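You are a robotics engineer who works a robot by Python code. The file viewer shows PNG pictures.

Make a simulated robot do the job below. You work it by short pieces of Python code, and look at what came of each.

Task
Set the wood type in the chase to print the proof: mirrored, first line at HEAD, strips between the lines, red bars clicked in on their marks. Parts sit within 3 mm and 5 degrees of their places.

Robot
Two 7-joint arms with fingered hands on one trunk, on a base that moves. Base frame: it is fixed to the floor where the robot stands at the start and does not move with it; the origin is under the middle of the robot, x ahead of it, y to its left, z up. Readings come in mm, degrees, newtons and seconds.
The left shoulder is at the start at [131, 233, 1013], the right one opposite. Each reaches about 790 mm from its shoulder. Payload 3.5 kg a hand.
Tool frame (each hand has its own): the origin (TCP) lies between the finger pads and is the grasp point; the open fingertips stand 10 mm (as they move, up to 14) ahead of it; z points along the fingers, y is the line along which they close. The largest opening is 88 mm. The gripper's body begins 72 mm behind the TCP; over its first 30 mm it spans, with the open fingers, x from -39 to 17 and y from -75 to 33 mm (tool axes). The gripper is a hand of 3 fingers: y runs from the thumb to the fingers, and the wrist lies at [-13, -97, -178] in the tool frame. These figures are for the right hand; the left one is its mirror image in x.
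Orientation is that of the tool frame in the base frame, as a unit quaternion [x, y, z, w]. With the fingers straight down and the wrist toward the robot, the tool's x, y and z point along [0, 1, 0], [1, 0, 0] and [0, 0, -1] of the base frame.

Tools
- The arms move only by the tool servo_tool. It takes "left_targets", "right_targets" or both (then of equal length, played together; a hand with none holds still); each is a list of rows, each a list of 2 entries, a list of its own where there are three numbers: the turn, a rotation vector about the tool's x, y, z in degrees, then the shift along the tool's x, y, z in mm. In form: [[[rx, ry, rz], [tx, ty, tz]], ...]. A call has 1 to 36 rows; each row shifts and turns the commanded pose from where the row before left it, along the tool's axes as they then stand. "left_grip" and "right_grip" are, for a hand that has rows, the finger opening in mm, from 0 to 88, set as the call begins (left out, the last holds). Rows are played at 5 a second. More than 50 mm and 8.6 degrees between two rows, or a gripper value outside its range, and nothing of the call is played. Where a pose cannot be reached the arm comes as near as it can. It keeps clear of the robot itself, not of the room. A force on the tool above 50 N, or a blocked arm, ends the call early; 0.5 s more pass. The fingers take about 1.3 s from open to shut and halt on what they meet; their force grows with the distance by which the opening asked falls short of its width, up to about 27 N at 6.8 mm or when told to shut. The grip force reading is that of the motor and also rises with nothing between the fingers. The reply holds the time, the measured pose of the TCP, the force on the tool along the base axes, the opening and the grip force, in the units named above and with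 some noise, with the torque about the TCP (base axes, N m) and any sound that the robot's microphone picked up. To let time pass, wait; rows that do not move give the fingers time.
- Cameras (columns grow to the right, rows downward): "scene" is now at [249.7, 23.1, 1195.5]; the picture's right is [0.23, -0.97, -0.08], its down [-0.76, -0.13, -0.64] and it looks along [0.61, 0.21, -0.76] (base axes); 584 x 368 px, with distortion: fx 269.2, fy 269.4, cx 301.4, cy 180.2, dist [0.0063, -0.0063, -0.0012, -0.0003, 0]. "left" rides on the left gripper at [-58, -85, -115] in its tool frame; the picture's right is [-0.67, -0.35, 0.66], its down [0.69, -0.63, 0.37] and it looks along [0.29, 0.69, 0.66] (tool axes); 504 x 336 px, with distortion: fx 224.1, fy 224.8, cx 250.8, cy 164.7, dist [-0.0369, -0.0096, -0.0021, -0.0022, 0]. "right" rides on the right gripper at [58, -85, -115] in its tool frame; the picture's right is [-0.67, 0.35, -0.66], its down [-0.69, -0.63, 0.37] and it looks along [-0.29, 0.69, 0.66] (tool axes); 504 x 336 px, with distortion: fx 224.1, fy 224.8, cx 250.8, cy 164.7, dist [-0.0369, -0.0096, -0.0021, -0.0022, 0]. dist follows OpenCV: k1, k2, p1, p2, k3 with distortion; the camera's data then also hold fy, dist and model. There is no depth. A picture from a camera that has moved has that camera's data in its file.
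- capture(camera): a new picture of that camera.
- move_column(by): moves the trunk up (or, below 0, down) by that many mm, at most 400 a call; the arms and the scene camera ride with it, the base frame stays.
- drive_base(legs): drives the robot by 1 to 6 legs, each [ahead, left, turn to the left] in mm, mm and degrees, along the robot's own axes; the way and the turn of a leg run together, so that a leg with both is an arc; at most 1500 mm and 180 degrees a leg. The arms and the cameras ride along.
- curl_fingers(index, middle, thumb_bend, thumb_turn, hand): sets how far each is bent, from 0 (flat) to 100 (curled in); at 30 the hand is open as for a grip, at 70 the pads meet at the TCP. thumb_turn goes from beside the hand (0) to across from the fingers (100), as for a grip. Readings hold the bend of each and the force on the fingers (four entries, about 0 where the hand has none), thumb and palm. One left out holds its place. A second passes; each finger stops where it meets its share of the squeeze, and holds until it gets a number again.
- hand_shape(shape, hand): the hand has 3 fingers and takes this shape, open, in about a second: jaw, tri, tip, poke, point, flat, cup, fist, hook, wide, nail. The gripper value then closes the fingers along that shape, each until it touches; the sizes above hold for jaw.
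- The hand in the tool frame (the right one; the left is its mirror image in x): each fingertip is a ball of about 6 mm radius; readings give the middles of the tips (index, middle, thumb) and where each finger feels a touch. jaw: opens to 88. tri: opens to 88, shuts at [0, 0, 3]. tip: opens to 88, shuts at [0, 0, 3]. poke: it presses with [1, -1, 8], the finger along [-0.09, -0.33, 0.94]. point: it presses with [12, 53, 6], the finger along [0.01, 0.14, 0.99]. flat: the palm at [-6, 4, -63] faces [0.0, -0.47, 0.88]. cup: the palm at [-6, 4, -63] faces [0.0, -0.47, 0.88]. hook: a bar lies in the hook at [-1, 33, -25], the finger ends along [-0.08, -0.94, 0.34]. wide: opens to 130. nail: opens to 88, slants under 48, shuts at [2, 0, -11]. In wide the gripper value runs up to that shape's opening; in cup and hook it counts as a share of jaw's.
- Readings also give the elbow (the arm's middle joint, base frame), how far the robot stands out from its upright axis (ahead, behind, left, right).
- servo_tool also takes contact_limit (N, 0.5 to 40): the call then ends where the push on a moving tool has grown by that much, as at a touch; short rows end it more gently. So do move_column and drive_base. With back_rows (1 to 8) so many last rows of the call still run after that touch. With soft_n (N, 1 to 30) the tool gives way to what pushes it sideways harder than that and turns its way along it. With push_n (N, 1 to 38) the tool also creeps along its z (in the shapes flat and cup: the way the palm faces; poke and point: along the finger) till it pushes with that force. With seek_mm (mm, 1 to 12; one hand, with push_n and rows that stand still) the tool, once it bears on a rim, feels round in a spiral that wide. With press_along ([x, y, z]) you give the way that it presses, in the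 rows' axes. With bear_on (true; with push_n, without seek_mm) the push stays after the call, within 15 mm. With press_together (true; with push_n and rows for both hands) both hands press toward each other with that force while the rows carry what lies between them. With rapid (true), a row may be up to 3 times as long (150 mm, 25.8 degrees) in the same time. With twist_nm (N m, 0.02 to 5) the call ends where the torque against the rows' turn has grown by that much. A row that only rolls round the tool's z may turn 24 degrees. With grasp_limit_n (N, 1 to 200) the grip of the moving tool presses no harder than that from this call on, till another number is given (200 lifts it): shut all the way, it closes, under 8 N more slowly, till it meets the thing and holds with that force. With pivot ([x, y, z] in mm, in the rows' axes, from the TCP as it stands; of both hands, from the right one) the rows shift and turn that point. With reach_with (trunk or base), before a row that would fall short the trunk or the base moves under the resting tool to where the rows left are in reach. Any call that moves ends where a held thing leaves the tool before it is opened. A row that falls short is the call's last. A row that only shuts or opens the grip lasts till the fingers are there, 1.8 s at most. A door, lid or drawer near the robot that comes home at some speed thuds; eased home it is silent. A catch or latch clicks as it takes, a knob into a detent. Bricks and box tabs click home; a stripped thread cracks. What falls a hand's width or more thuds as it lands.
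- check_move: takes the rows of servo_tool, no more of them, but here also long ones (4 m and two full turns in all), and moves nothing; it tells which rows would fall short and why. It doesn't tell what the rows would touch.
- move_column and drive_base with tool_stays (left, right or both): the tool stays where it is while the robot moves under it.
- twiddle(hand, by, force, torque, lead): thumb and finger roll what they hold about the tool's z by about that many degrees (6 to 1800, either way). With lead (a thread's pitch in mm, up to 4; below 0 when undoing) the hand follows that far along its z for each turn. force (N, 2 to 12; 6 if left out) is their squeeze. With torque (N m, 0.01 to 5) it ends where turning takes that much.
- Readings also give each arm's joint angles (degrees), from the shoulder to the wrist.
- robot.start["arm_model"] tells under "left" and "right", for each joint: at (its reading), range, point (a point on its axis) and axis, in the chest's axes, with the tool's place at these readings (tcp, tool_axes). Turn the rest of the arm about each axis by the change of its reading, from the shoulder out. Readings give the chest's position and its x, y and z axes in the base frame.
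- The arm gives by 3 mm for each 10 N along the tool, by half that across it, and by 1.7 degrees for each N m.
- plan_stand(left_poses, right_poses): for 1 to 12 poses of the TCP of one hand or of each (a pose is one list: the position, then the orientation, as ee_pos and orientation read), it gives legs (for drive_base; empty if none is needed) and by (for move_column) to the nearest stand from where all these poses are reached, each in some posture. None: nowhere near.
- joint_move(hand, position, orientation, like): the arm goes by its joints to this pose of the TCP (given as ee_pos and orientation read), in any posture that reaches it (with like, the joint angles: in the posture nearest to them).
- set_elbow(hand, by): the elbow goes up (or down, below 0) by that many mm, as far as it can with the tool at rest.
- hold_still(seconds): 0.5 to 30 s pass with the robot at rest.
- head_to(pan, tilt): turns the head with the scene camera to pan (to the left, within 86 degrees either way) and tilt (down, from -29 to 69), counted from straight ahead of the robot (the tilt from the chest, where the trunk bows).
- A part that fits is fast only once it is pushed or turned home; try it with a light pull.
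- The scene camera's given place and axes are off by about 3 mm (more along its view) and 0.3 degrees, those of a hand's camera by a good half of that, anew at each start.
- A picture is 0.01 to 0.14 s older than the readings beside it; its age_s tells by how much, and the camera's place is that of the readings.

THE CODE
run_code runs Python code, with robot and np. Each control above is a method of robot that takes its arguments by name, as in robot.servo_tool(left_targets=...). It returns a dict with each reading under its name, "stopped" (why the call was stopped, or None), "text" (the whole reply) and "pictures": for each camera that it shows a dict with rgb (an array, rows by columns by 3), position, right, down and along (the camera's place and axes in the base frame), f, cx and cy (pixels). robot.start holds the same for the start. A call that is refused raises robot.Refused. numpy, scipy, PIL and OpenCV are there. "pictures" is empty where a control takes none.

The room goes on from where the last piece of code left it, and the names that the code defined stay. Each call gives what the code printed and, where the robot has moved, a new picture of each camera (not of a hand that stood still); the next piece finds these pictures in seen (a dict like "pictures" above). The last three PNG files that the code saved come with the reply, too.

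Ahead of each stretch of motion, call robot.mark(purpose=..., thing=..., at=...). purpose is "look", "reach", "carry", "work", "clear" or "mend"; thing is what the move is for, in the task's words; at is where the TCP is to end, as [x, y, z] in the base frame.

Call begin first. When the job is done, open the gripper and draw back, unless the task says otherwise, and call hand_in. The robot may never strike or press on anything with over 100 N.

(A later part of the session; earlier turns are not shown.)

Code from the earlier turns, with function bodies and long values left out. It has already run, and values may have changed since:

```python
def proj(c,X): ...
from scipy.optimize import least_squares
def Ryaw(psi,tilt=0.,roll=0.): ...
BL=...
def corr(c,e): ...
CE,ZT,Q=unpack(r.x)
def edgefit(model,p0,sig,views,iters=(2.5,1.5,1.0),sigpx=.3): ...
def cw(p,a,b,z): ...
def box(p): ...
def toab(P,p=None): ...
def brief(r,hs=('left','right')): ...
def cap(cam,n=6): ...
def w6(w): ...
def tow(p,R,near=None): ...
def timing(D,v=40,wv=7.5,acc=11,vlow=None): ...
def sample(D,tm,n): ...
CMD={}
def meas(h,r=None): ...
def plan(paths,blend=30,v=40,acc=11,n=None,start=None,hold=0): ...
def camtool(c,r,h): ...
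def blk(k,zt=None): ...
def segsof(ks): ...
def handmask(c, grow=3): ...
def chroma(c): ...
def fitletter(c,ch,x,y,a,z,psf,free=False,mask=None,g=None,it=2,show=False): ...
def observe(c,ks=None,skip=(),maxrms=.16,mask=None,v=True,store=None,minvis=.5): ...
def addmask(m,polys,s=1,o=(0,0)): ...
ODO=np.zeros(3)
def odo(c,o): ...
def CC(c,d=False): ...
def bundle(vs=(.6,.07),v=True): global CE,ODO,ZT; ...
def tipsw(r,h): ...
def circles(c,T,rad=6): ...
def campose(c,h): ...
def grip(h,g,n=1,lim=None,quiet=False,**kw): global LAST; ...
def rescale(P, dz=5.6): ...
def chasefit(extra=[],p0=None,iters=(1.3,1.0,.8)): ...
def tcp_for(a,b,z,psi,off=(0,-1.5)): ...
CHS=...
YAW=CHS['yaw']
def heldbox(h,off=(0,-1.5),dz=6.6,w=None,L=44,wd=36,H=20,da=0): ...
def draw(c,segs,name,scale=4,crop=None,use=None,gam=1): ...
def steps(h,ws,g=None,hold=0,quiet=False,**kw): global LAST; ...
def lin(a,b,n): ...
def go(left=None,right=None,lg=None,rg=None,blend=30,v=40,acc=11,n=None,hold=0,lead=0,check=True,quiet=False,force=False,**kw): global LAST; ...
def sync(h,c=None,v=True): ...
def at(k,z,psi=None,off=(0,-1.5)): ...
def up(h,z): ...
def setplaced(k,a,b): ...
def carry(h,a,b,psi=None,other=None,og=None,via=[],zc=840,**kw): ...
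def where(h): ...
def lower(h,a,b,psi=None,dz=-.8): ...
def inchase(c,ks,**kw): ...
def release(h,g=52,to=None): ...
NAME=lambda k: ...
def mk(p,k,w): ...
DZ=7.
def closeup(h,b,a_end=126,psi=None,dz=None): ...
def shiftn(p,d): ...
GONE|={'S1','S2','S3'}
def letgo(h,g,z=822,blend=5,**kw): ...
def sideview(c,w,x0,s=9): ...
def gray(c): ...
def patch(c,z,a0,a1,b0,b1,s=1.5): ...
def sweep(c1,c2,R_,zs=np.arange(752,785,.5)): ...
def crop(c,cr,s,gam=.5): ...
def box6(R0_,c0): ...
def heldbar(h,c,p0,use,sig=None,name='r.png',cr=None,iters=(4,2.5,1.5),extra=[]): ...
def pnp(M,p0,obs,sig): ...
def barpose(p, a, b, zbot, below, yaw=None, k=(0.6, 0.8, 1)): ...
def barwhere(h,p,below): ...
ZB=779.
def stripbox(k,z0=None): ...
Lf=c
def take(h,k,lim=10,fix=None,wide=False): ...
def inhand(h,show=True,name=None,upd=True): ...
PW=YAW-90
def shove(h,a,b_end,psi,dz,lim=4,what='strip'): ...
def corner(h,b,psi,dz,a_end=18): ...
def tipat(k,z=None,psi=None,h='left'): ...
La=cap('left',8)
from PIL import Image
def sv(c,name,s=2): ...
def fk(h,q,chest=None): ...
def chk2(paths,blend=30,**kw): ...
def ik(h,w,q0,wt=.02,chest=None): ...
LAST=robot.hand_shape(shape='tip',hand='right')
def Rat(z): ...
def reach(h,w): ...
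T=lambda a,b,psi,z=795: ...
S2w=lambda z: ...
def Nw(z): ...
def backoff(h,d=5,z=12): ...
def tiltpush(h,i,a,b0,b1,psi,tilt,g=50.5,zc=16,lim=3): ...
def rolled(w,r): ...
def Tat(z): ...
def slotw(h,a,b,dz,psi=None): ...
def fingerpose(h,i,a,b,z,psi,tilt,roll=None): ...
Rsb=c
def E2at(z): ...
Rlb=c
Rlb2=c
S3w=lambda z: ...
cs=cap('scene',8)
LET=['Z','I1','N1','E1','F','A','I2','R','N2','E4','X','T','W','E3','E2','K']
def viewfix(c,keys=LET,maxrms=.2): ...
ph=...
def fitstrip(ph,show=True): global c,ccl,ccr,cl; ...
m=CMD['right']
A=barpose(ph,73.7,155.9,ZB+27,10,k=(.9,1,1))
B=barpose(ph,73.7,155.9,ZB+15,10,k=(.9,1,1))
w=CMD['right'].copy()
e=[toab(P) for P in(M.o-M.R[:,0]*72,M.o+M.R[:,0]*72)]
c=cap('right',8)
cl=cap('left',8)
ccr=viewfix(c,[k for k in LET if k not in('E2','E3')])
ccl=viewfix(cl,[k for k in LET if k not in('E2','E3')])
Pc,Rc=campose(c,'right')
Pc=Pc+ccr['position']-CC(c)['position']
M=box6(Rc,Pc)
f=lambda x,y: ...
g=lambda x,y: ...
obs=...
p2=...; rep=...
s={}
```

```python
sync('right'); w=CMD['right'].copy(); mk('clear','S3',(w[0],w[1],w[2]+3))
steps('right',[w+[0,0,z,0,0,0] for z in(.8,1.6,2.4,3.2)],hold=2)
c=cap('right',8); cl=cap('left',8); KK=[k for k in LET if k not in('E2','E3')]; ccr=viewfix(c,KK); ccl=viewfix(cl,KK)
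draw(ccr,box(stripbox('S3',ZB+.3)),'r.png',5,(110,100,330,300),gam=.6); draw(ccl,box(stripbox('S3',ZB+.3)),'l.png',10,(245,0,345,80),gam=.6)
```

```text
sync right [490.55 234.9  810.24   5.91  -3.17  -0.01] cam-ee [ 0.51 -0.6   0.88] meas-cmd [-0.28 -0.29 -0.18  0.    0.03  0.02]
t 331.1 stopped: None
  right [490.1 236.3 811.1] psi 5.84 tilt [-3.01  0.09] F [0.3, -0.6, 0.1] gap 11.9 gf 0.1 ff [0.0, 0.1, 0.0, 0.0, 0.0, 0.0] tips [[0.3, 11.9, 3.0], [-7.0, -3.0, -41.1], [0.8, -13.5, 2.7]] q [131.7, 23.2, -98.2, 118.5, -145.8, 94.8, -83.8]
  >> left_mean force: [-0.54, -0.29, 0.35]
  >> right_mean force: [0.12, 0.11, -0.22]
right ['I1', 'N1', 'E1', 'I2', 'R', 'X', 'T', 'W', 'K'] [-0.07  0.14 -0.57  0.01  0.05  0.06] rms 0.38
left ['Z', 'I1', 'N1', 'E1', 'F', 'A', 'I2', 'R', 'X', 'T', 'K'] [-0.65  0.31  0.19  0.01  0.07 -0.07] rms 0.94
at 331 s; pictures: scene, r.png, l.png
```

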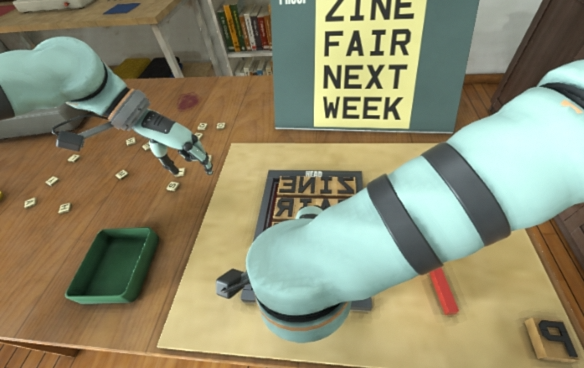

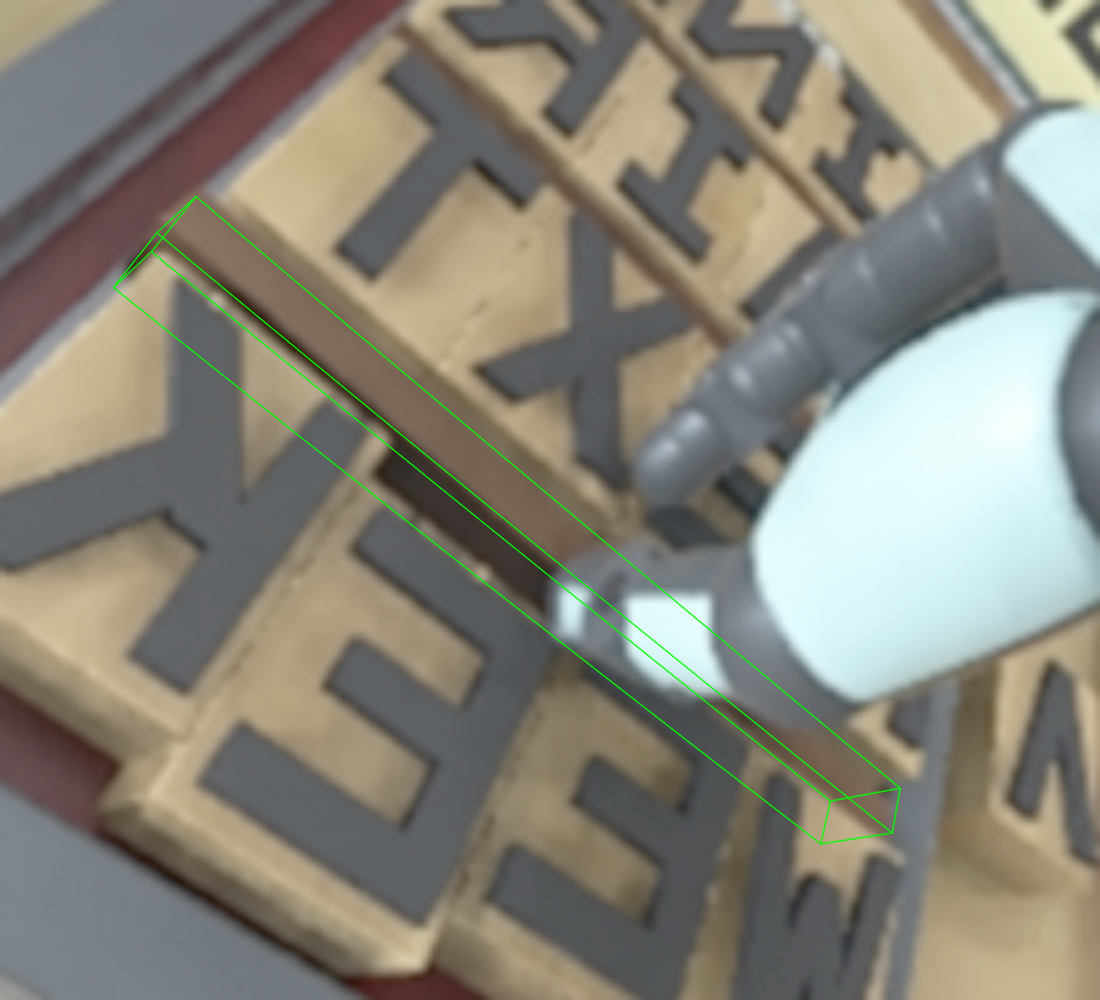

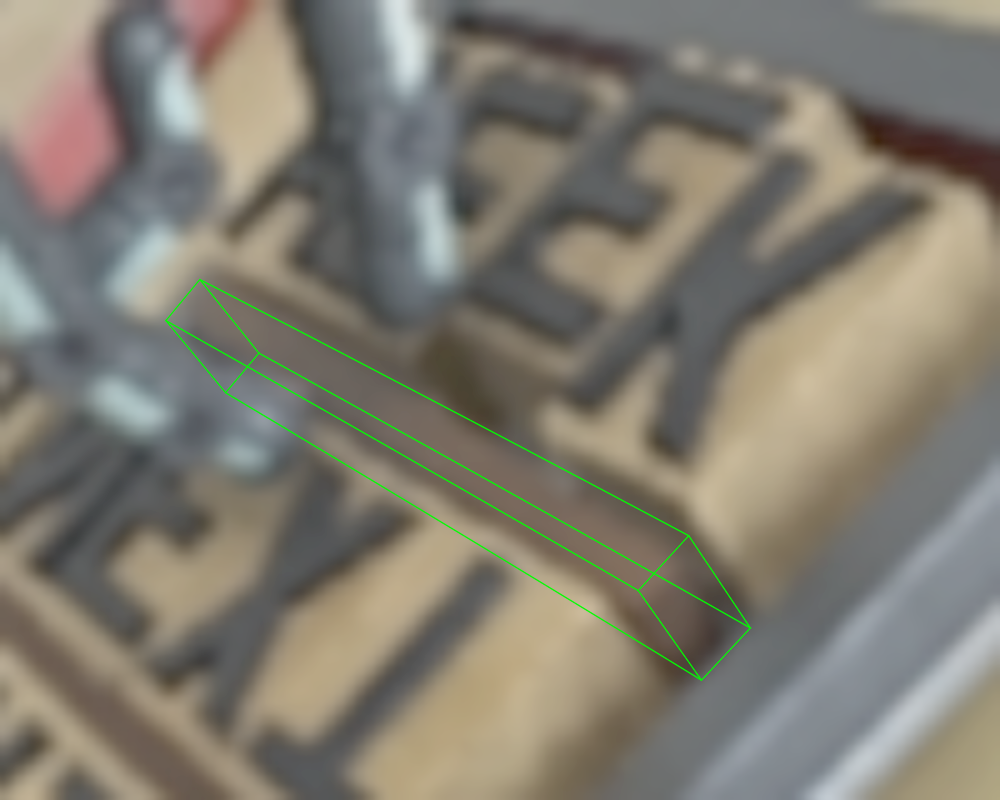

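```python
print([n for n in ('La','Lf','R2v','R5v','R6v') if n in globals()])
cS=cap('scene',6)
SB2=dict(x=516,y=54,yaw=16.9,L=144,w=14,zt=790,zb=775); LB2=dict(x=679,y=28,yaw=97.8,L=216,w=13,zt=790,zb=775)
V1=CC(Rsb); V2=CC(La); 
for nm,V in(('Rsb',V1),('La',V2)): print(nm,V['position'].round(0),{k:np.round(proj(V,np.array(v)),0).tolist() for k,v in box(SB2).items() if k[0] in 'pm'})
draw(V1,box(SB2),'r.png',5,(0,0,230,180),gam=.7); draw(V2,box(SB2),'l.png',3,gam=.7); draw(CC(Lf),box(LB2),'s.png',3,gam=.7)
```

```text
['La', 'Lf', 'R2v', 'R5v', 'R6v']
Rsb [443. 158. 936.] {'pT': [[198.0, 155.0], [20.0, 15.0]], 'mT': [[205.0, 144.0], [38.0, 8.0]], 'pB': [[189.0, 162.0], [19.0, 33.0]], 'mB': [[196.0, 151.0], [36.0, 25.0]]}
La [372.  73. 901.] {'pT': [[341.0, 136.0], [207.0, 131.0]], 'mT': [[347.0, 114.0], [212.0, 119.0]], 'pB': [[350.0, 147.0], [218.0, 138.0]], 'mB': [[356.0, 127.0], [223.0, 126.0]]}
at 331 s; pictures: r.png, l.png, s.png
```

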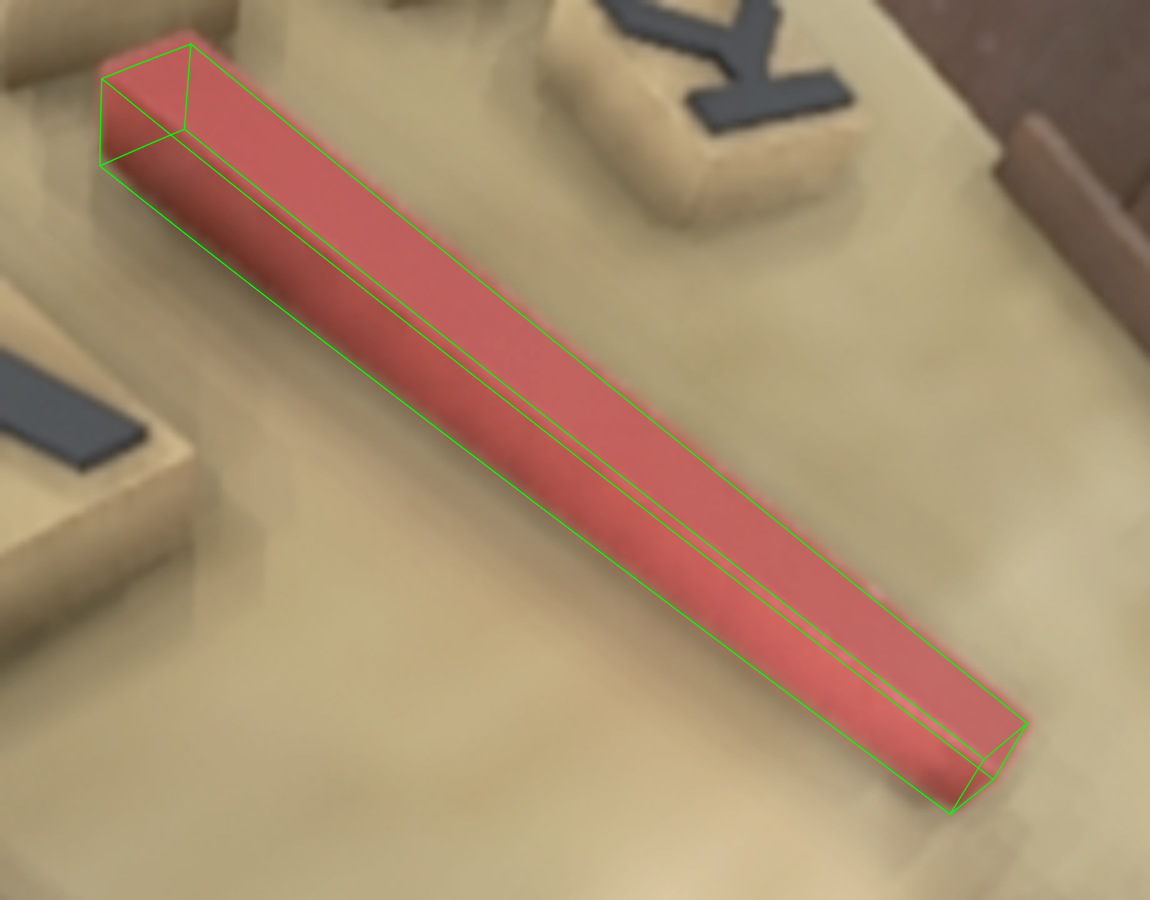

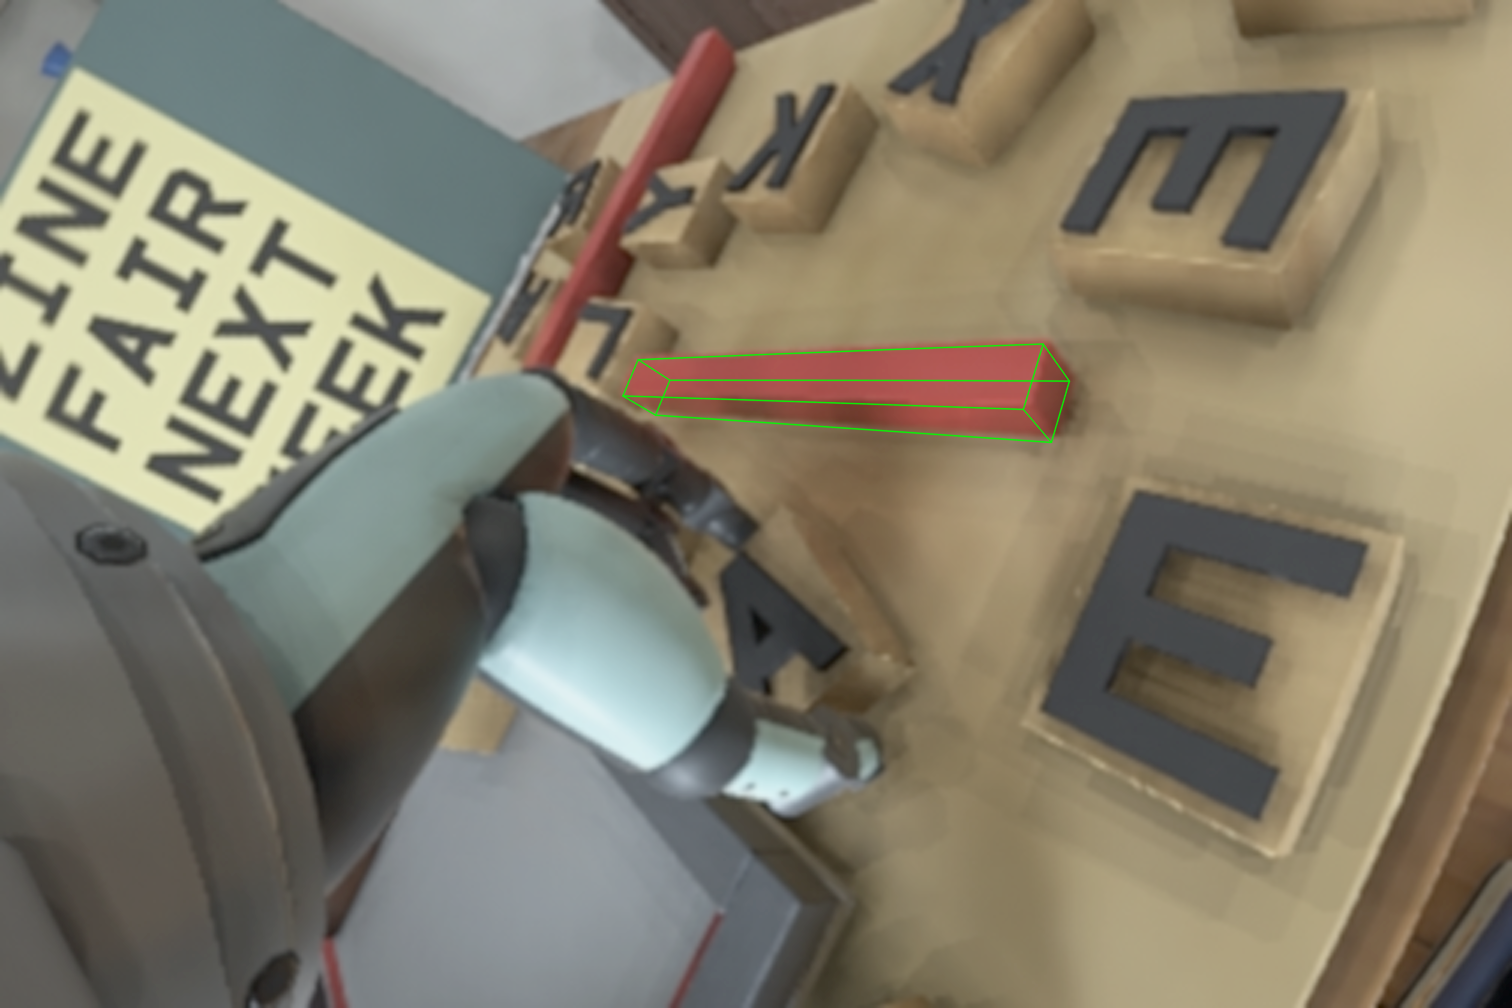

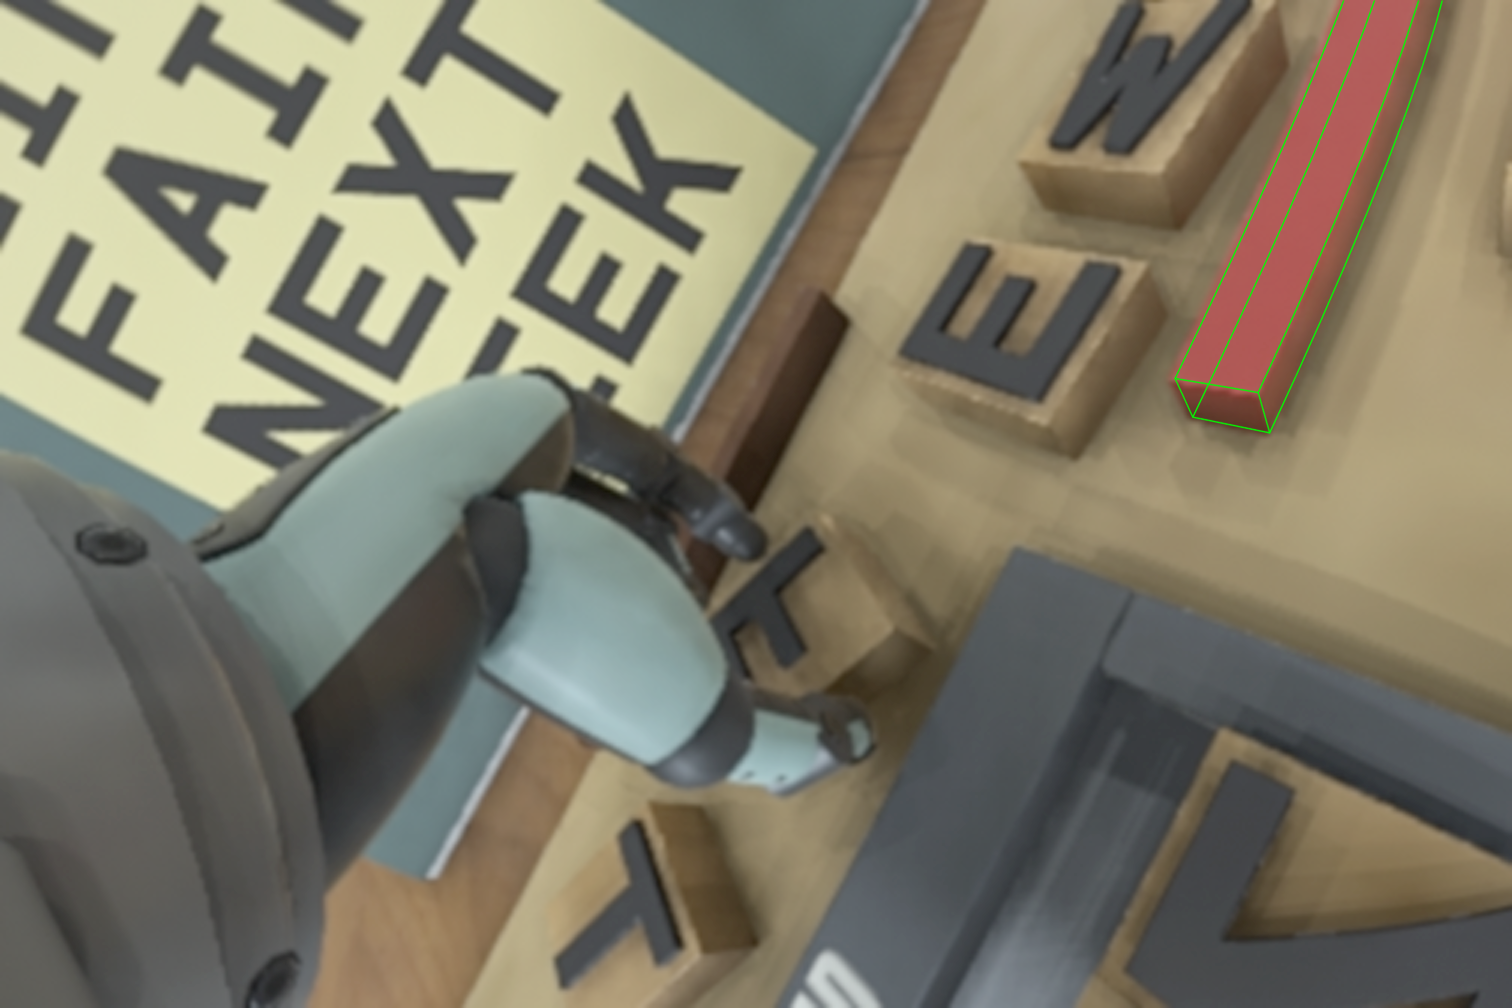

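```python
def prism(p):
    s=box(p); q=dict(p); q['w']=p['wb']; b=box(q)
    for k in('pB','mB','eB','sB'): s[k]=b[k]
    for k in('v-1-1','v-11','v1-1','v11'): s[k]=(b[k][0],s[k][1])
    return s
SBp,rep=edgefit(prism,dict(SB2,wb=13,zt=791),dict(x=3,y=3,yaw=1,L=3,w=3,wb=3,zt=3,zb=3),[(V1,['pT','mT','pB','eT','sT','v11','v-11']),(V2,['pT','mT','pB','sT','sB','eT','v-1-1']),(CC(cS),['pB','mT','eT']) if False else (CC(cs),[])],iters=(2.5,1.5,1.2),sigpx=.4)
print({k:round(float(v),2) for k,v in SBp.items()},rep)
V3=CC(Rlb); V4=CC(Lf); V5=CC(Rlb2)
LBp,rep=edgefit(prism,dict(LB2,wb=12,zt=791),dict(x=3,y=3,yaw=1,L=3,w=3,wb=3,zt=3,zb=3),[(V3,[('pT',.5,.97),('mT',.5,.97),('pB',.5,.97),'eT','eB','v1-1','v11']),(V4,[('pT',.62,.97),('mT',.62,.97),('pB',.62,.97),'eT','eB','v1-1']),(V5,[('pT',.03,.55),('mT',.03,.55),('pB',.03,.3),'sT','v-11'])],iters=(3,1.5,1.2),sigpx=.4)
print({k:round(float(v),2) for k,v in LBp.items()},rep)
def zoom(V,segs,cr,s=10):
    draw(V,segs,'t.png',s,cr,gam=.7); return np.array(Image.open('t.png'))
a=[zoom(V3,prism(LBp),(165,250,215,295)),zoom(V4,prism(LBp),(385,110,435,155)),zoom(V5,prism(LBp),(135,50,185,95))]
b=[zoom(V1,prism(SBp),(170,125,220,170)),zoom(V2,prism(SBp),(320,108,370,153)),zoom(V1,prism(SBp),(10,0,60,45))]
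Image.fromarray(np.vstack([np.hstack(a),np.hstack(b)])).save('r.png')
a=[zoom(V3,{},(165,250,215,295)),zoom(V4,{},(385,110,435,155)),zoom(V5,{},(135,50,185,95))]
b=[zoom(V1,{},(170,125,220,170)),zoom(V2,{},(320,108,370,153)),zoom(V1,{},(10,0,60,45))]
Image.fromarray(np.vstack([np.hstack(a),np.hstack(b)])).save('l.png'); import os; os.remove('t.png')
```

```text
{'x': 516.25, 'y': 53.86, 'yaw': 16.93, 'L': 145.36, 'w': 13.8, 'zt': 791.18, 'zb': 773.65, 'wb': 11.37} ['0:pT n12 -0.12/0.54', '0:mT n16 -0.06/0.18', '0:pB n16 +0.08/0.17', '0:eT n3 -0.18/0.09', '0:sT n2 -0.10/0.10', '0:v11 n3 -0.01/0.17', '0:v-11 n2 +0.02/0.03', '1:pT n16 +0.16/0.41', '1:mT n16 +0.17/0.28', '1:pB n16 -0.08/0.20', '1:sB n2 -0.06/0.05', '1:eT n2 +0.36/0.05', '1:v-1-1 n1 -0.55/0.00']
{'x': 677.07, 'y': 32.05, 'yaw': 98.05, 'L': 213.97, 'w': 13.43, 'zt': 795.97, 'zb': 781.36, 'wb': 13.37} ['0:pT n14 +0.10/0.50', '0:mT n16 +0.06/0.25', '0:pB n13 +0.10/0.15', '0:eT n3 +0.34/0.30', '0:eB n3 +0.44/0.20', '0:v1-1 n2 -0.18/0.05', '0:v11 n2 -0.28/0.05', '1:pT n14 +0.01/0.30', '1:mT n14 +0.06/0.26', '1:pB n15 -0.01/0.24', '1:eT n4 -0.30/0.08', '1:eB n4 -0.10/0.12', '1:v1-1 n2 -0.10/0.25', '2:pT n15 -0.22/0.29', '2:mT n16 -0.11/0.16', '2:pB n12 +0.13/0.25', '2:sT n2 -0.02/0.05', '2:v-11 n2 +0.16/0.45']
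at 331 s; pictures: r.png, l.png
```

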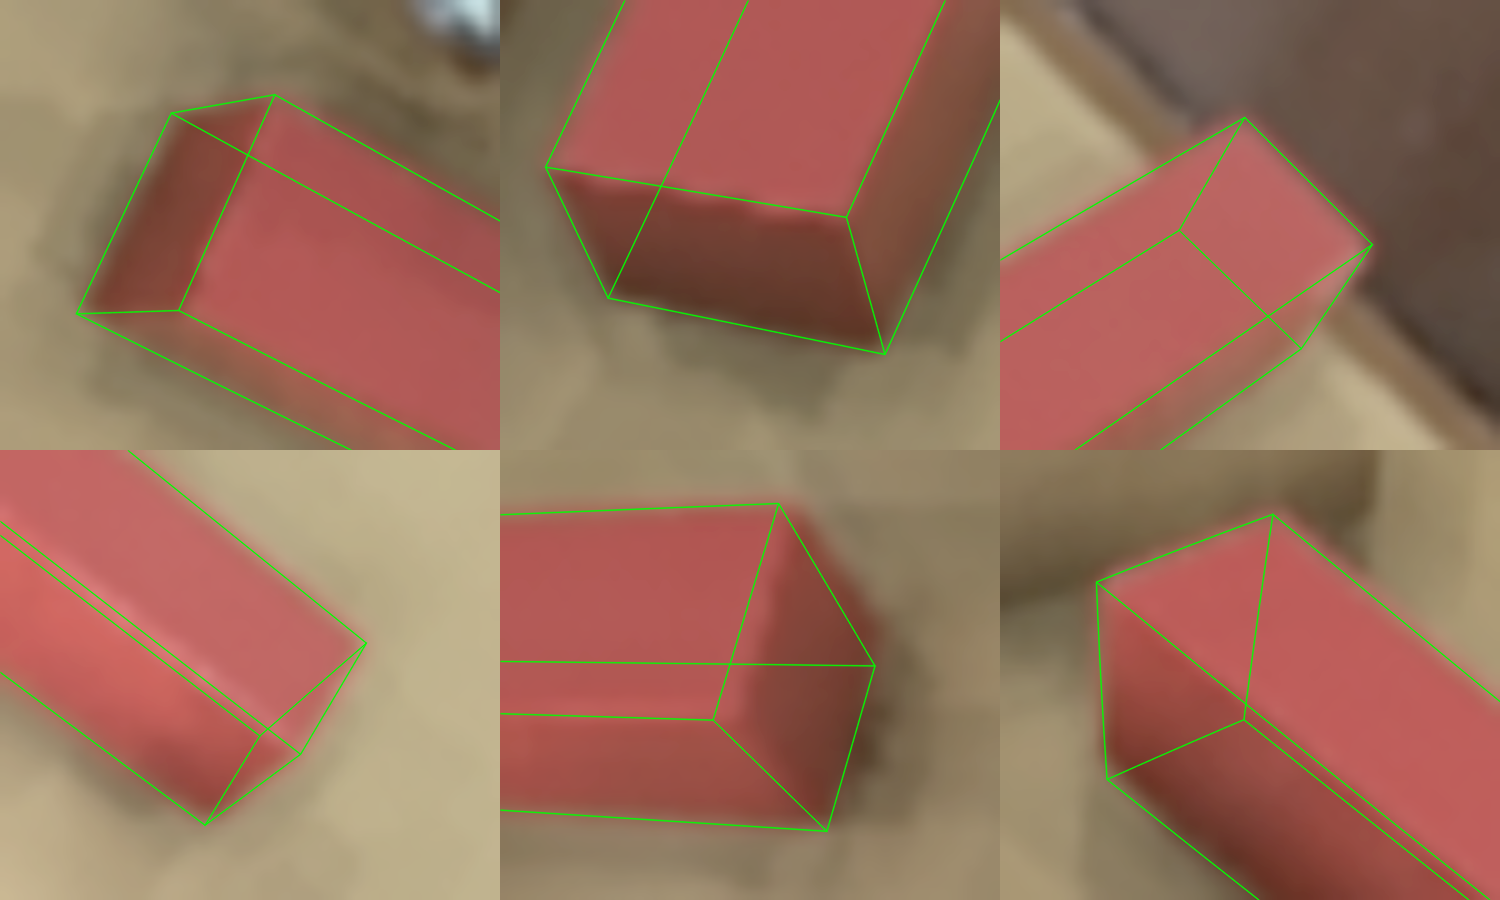

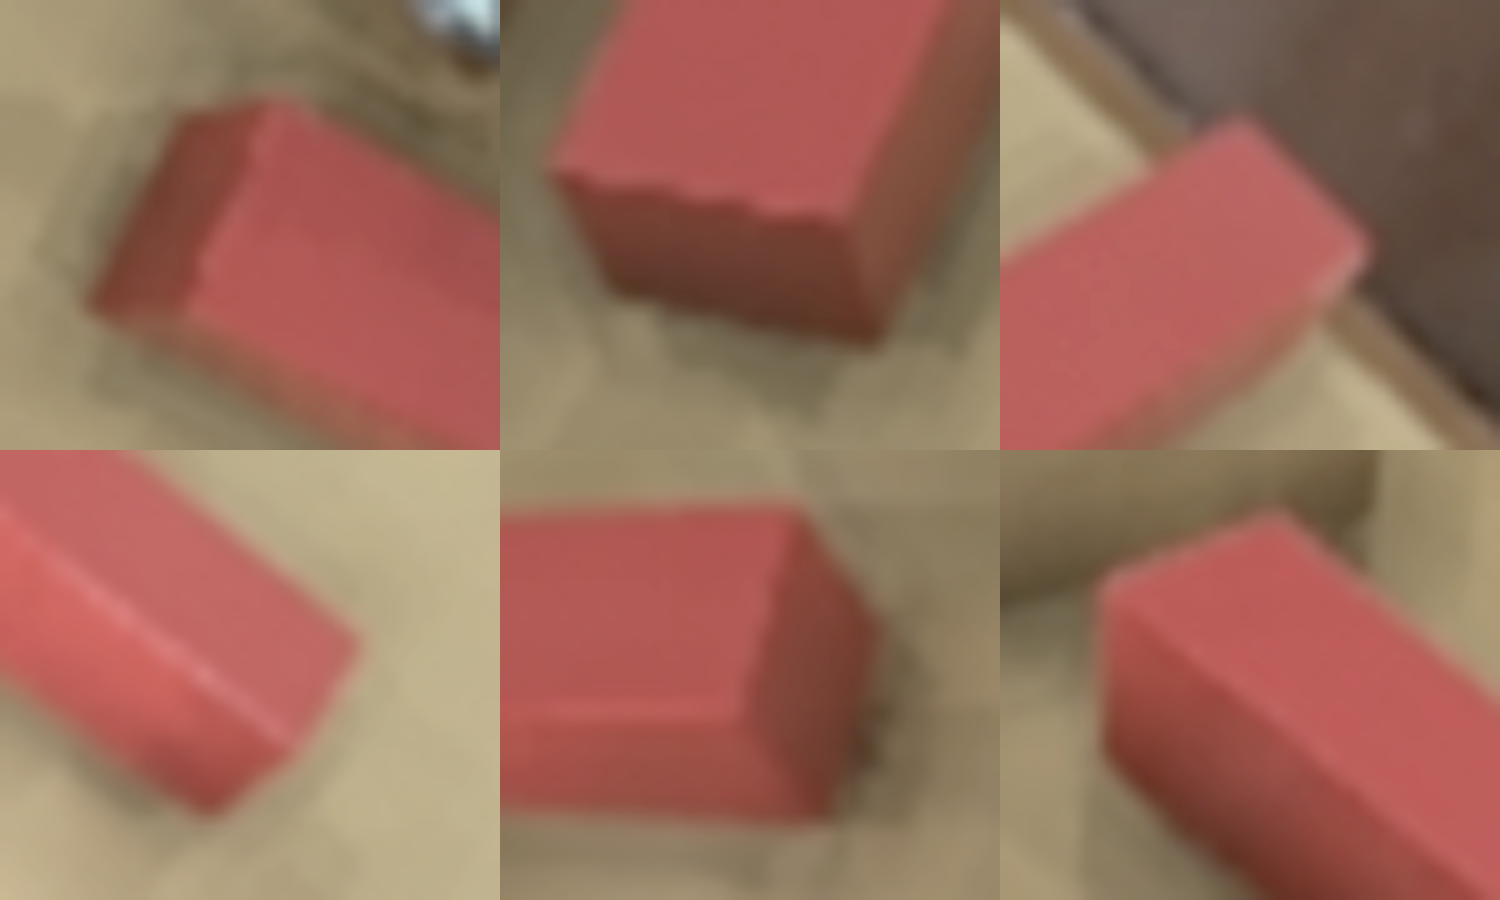

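```python
def viewfix(c,keys=LET,maxrms=.2,v=True):
    o=observe(c,keys,v=False,maxrms=maxrms,minvis=.9); Q=np.array([[BL[k][0],BL[k][1],ZT+(DZ if k in GONE else 0)] for _,k,*_ in o]); uv=np.array([x[2] for x in o]); sg=np.array([x[4] for x in o])
    if not len(o): print('no letters'); c['d']=np.zeros(6); return CC(c,1)
    def res(d): return np.r_[((proj(corr(odo(c,ODO),CE[c['name']]+d),Q)-uv)/sg[:,None]).ravel(),d/np.array([1,1,1,.1,.1,.1])]
    r=least_squares(res,np.zeros(6),loss='soft_l1'); c['d']=r.x
    if v: print(c['name'],[x[1] for x in o],r.x.round(2),'rms',np.sqrt(np.mean(r.fun[:-6]**2)).round(2))
    return CC(c,1)
SP=['L','Y','V','P']
V1=viewfix(Rsb,SP); V2=viewfix(La,SP); V3=viewfix(Rlb,SP+['Z','I1']); V4=viewfix(Lf,SP+['Z']); V5=viewfix(Rlb2,SP); V6=viewfix(cs,SP+['Z','F','N2'])
print([v['position'].round(0) for v in(V1,V2,V3,V4,V5,V6)])
VS=[(V1,['pT','mT','pB','eT','sT','v11','v-11']),(V2,['pT','mT','pB','sT','sB','eT','v-1-1','v-11']),(V5,[('eT',.1,.9),('mT',.8,.97)])]
for zt,zb in((791,776),(796,781)):
    x0=dict(x=516.2-(zt-791)*.6,y=53.9+(zt-791)*.5,yaw=16.9,L=144-(zt-791)*.6,w=13.5,zt=zt,zb=zb)
    SBp,rep=edgefit(box,x0,dict(x=3,y=3,yaw=1,L=3,w=3,zt=3,zb=3),VS,iters=(2.5,1.5,1.2),sigpx=.4)
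    print({k:round(float(v),2) for k,v in SBp.items()},rep)
LBp,rep=edgefit(box,{k:v for k,v in LBp.items() if k!='wb'},dict(x=3,y=3,yaw=1,L=3,w=3,zt=3,zb=3),[(V3,[('pT',.5,.97),('mT',.5,.97),('pB',.5,.97),'eT','eB','v1-1','v11']),(V4,[('pT',.62,.97),('mT',.62,.97),('pB',.62,.97),'eT','eB','v1-1']),(V5,[('pT',.03,.55),('mT',.03,.55),('pB',.03,.3),'sT','v-11']),(V6,['mT','pT'])],iters=(2,1.5,1.2),sigpx=.4)
print({k:round(float(v),2) for k,v in LBp.items()},rep)
a=[zoom(V3,box(LBp),(165,250,215,295)),zoom(V6,box(LBp),(370,160,420,205)),zoom(V6,box(LBp),(465,160,515,205))]
b=[zoom(V1,box(SBp),(170,125,220,170)),zoom(V2,box(SBp),(320,108,370,153)),zoom(V6,box(SBp),(425,280,475,325))]
Image.fromarray(np.vstack([np.hstack(a),np.hstack(b)])).save('r.png'); os.remove('t.png')
```

```text
right ['P'] [ 0.59  0.09 -0.01 -0.    0.02  0.01] rms 0.1
left ['L', 'Y'] [-1.13 -0.44 -0.04  0.02 -0.04 -0.02] rms 0.25
no letters
no letters
right ['Y', 'P'] [ 0.17  0.34 -0.75 -0.06  0.02  0.04] rms 0.3
scene ['P'] [ 0.28  0.03 -0.28 -0.01  0.03 -0.01] rms 0.07
[array([443., 157., 936.]), array([373.,  73., 902.]), array([620., 194., 935.]), array([616., 184., 906.]), array([628.,  74., 936.]), array([ 312.,  177., 1197.])]
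{'x': 516.19, 'y': 53.35, 'yaw': 17.02, 'L': 145.13, 'w': 13.69, 'zt': 791.38, 'zb': 775.55} ['0:pT n14 +0.10/0.57', '0:mT n16 +0.06/0.15', '0:pB n16 +0.35/0.23', '0:eT n2 -0.07/0.05', '0:sT n2 +0.55/0.10', '0:v11 n2 -0.53/0.50', '0:v-11 n2 -0.49/0.15', '1:pT n16 +0.14/0.42', '1:mT n16 -0.10/0.28', '1:pB n16 -0.47/0.18', '1:sT n3 -0.09/0.12', '1:sB n1 -0.91/0.00', '1:eT n2 -0.88/0.10', '1:v-1-1 n2 +0.31/0.10', '1:v-11 n2 -0.28/0.40', '2:mT n5 -0.02/0.09']
{'x': 516.2, 'y': 53.37, 'yaw': 17.02, 'L': 145.04, 'w': 13.73, 'zt': 791.39, 'zb': 775.65} ['0:pT n14 +0.09/0.58', '0:mT n16 +0.09/0.17', '0:pB n16 +0.32/0.22', '0:eT n3 -0.06/0.08', '0:sT n2 +0.57/0.10', '0:v11 n2 -0.54/0.49', '0:v-11 n2 -0.53/0.15', '1:pT n16 +0.09/0.42', '1:mT n16 -0.08/0.29', '1:pB n16 -0.44/0.19', '1:sT n3 +0.08/0.26', '1:sB n2 -0.76/0.14', '1:eT n2 -0.83/0.15', '1:v-1-1 n2 +0.24/0.10', '1:v-11 n2 -0.32/0.54', '2:mT n5 -0.03/0.09']
{'x': 676.99, 'y': 32.17, 'yaw': 98.01, 'L': 213.75, 'w': 13.44, 'zt': 796.0, 'zb': 781.49} ['0:pT n14 +0.08/0.48', '0:mT n16 +0.10/0.22', '0:pB n13 -0.01/0.17', '0:eT n3 +0.31/0.33', '0:eB n3 +0.40/0.21', '0:v1-1 n2 -0.26/0.05', '0:v11 n2 -0.34/0.05', '1:pT n14 +0.06/0.31', '1:mT n14 +0.09/0.27', '1:pB n15 -0.08/0.25', '1:eT n4 -0.24/0.05', '1:eB n4 -0.15/0.12', '1:v1-1 n2 -0.19/0.25', '2:pT n15 -0.20/0.31', '2:mT n16 -0.13/0.19', '2:pB n12 +0.21/0.25', '2:sT n2 +0.00/0.10', '2:v-11 n2 +0.09/0.50', '3:mT n2 +0.09/0.35', '3:pT n4 +0.04/0.28']
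at 331 s; pictures: r.png
```

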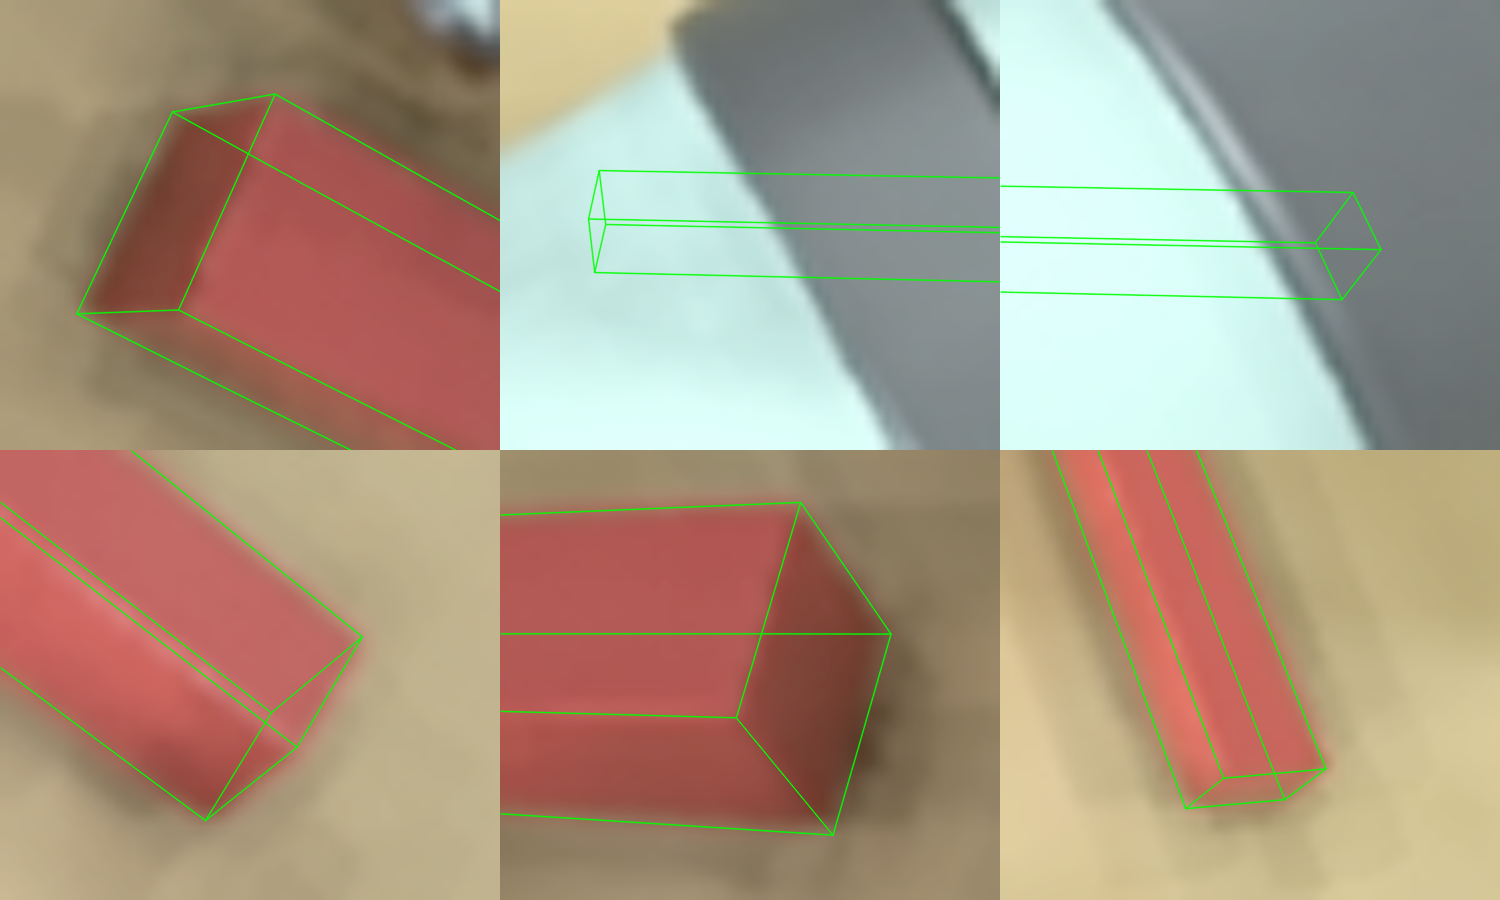

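```python
BL['SB']=[SBp['x'],SBp['y'],SBp['yaw']-90]; GONE.add('SB'); setplaced('E2',90,190.6)
SBw=lambda z:at('SB',z,None,off=(0,-.8))
def fp(i,a,b,z,psi,tilt,roll,tip=None):
    R=Ryaw(psi,tilt,roll); P=cw(CHS,a,b,ZB+z)-R@np.array(tip or {0:(0,17.5,3),2:(0,-18.5,2.7)}[i]); return np.r_[P,psi,tilt,roll]
H1=fp(2,154.3,156,34,PW,-19,-9)
for w in(H1,fp(2,149,156,19,PW,-19,-9),fp(2,126,221,21.5,PW,0,-12),fp(2,126,204,21.5,PW,0,-12),fp(2,54,216,21.5,PW,0,-12)): print(reach('left',w))
P=dict(right=[up('right',842),SBw(845),SBw(820)],left=[(540,440,856,PW),H1+[0,0,18,0,0,0],H1]); print(chk2(P,blend=18))
```

```text
q[35, 47, -1, 124, 129, -99, 3] err 0.0 margin 20(j4) elbow [297, 590, 801]
q[34, 46, -3, 124, 126, -97, 0] err 0.0 margin 20(j4) elbow [292, 589, 797]
q[46, 49, -18, 136, 122, -107, 30] err 0.0 margin 8(j4) elbow [343, 580, 825]
q[47, 48, -18, 132, 123, -109, 29] err 0.0 margin 12(j4) elbow [348, 576, 825]
q[70, 55, -48, 130, 109, -79, 28] err 0.0 margin 14(j4) elbow [415, 566, 908]
(15, ['every row is in reach'])
at 331 s; pictures: scene
```

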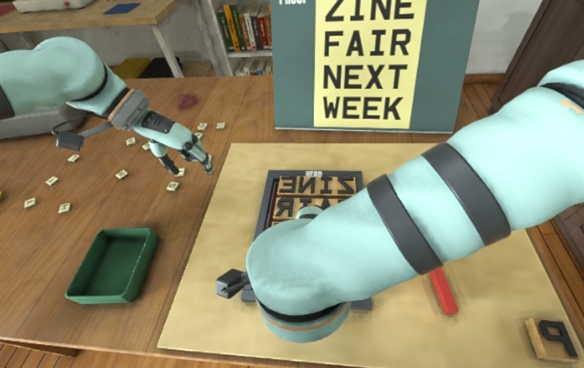

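```python
mk('reach','S3',fp(2,154.3,156,19,PW,-19,-9))
go(**P,lg=24,rg=32,lead=0,blend=18); sync('left'); sync('right'); print(LAST['left_elbow'])
cl=cap('left',8); ccl=viewfix(cl,[k for k in LET if k not in('E3',)]); T_=tipsw(LAST,'left'); print([np.r_[toab(t),t[2]-ZB].round(1) for t in T_[[0,2]]])
setplaced('S3',74.2,156)
draw(ccl,{**box(stripbox('S3',ZB+.3)),**circles(ccl,T_[[0,2]])},'l.png',6,(200,130,370,310),gam=.6)
c=cap('right',6); draw(CC(c),box(SBp),'r.png',4,(90,90,340,320),gam=.7)
```

```text
t 334.7 stopped: None
  left [482.4 297.7 821.2] psi -79.80 tilt [-18.85  -9.32] F [0.8, 0.3, -0.7] gap 22.9 gf 0.1 ff [0.0, 0.0, 0.0, 0.0, 0.1, 0.1] tips [[-0.2, 17.7, 4.3], [6.6, -3.9, -39.3], [-0.2, -19.4, 2.9]] q [102.4, 93.0, -97.9, 127.7, 162.3, -35.1, -60.3]
  right [516.1  54.9 819.5] psi -73.32 tilt [0.32 0.16] F [0.0, 0.4, -0.3] gap 29.5 gf 0.0 ff [0.0, 0.1, 0.0, 0.0, 0.0, 0.0] tips [[0.2, 22.1, 3.8], [-6.2, -2.4, -40.2], [0.0, -22.4, 2.9]] q [128.2, 40.3, -101.3, 116.8, -126.1, 122.9, -51.8]
   rows 15
sync left [482.89 297.56 821.18 -81.26 -19.    -9.13] cam-ee [ 0.99 -0.29 -0.04] meas-cmd [ 1.36 -1.2  -0.34  0.29  0.   -0.13]
sync right [516.23  54.65 819.24 -73.22   0.34   0.03] cam-ee [ 0.27 -0.5  -0.53] meas-cmd [-0.2   2.04 -0.76 -0.24  0.34  0.03]
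[321.8, 649.3, 1073.1]
left ['N1', 'E1', 'W', 'E2', 'K'] [-0.16  0.15 -0.45 -0.04  0.    0.03] rms 0.38
[array([118.4, 154.8,  43.9]), array([153.9, 155.6,  33.2])]
at 335 s; pictures: scene, right, left, l.png, r.png
```

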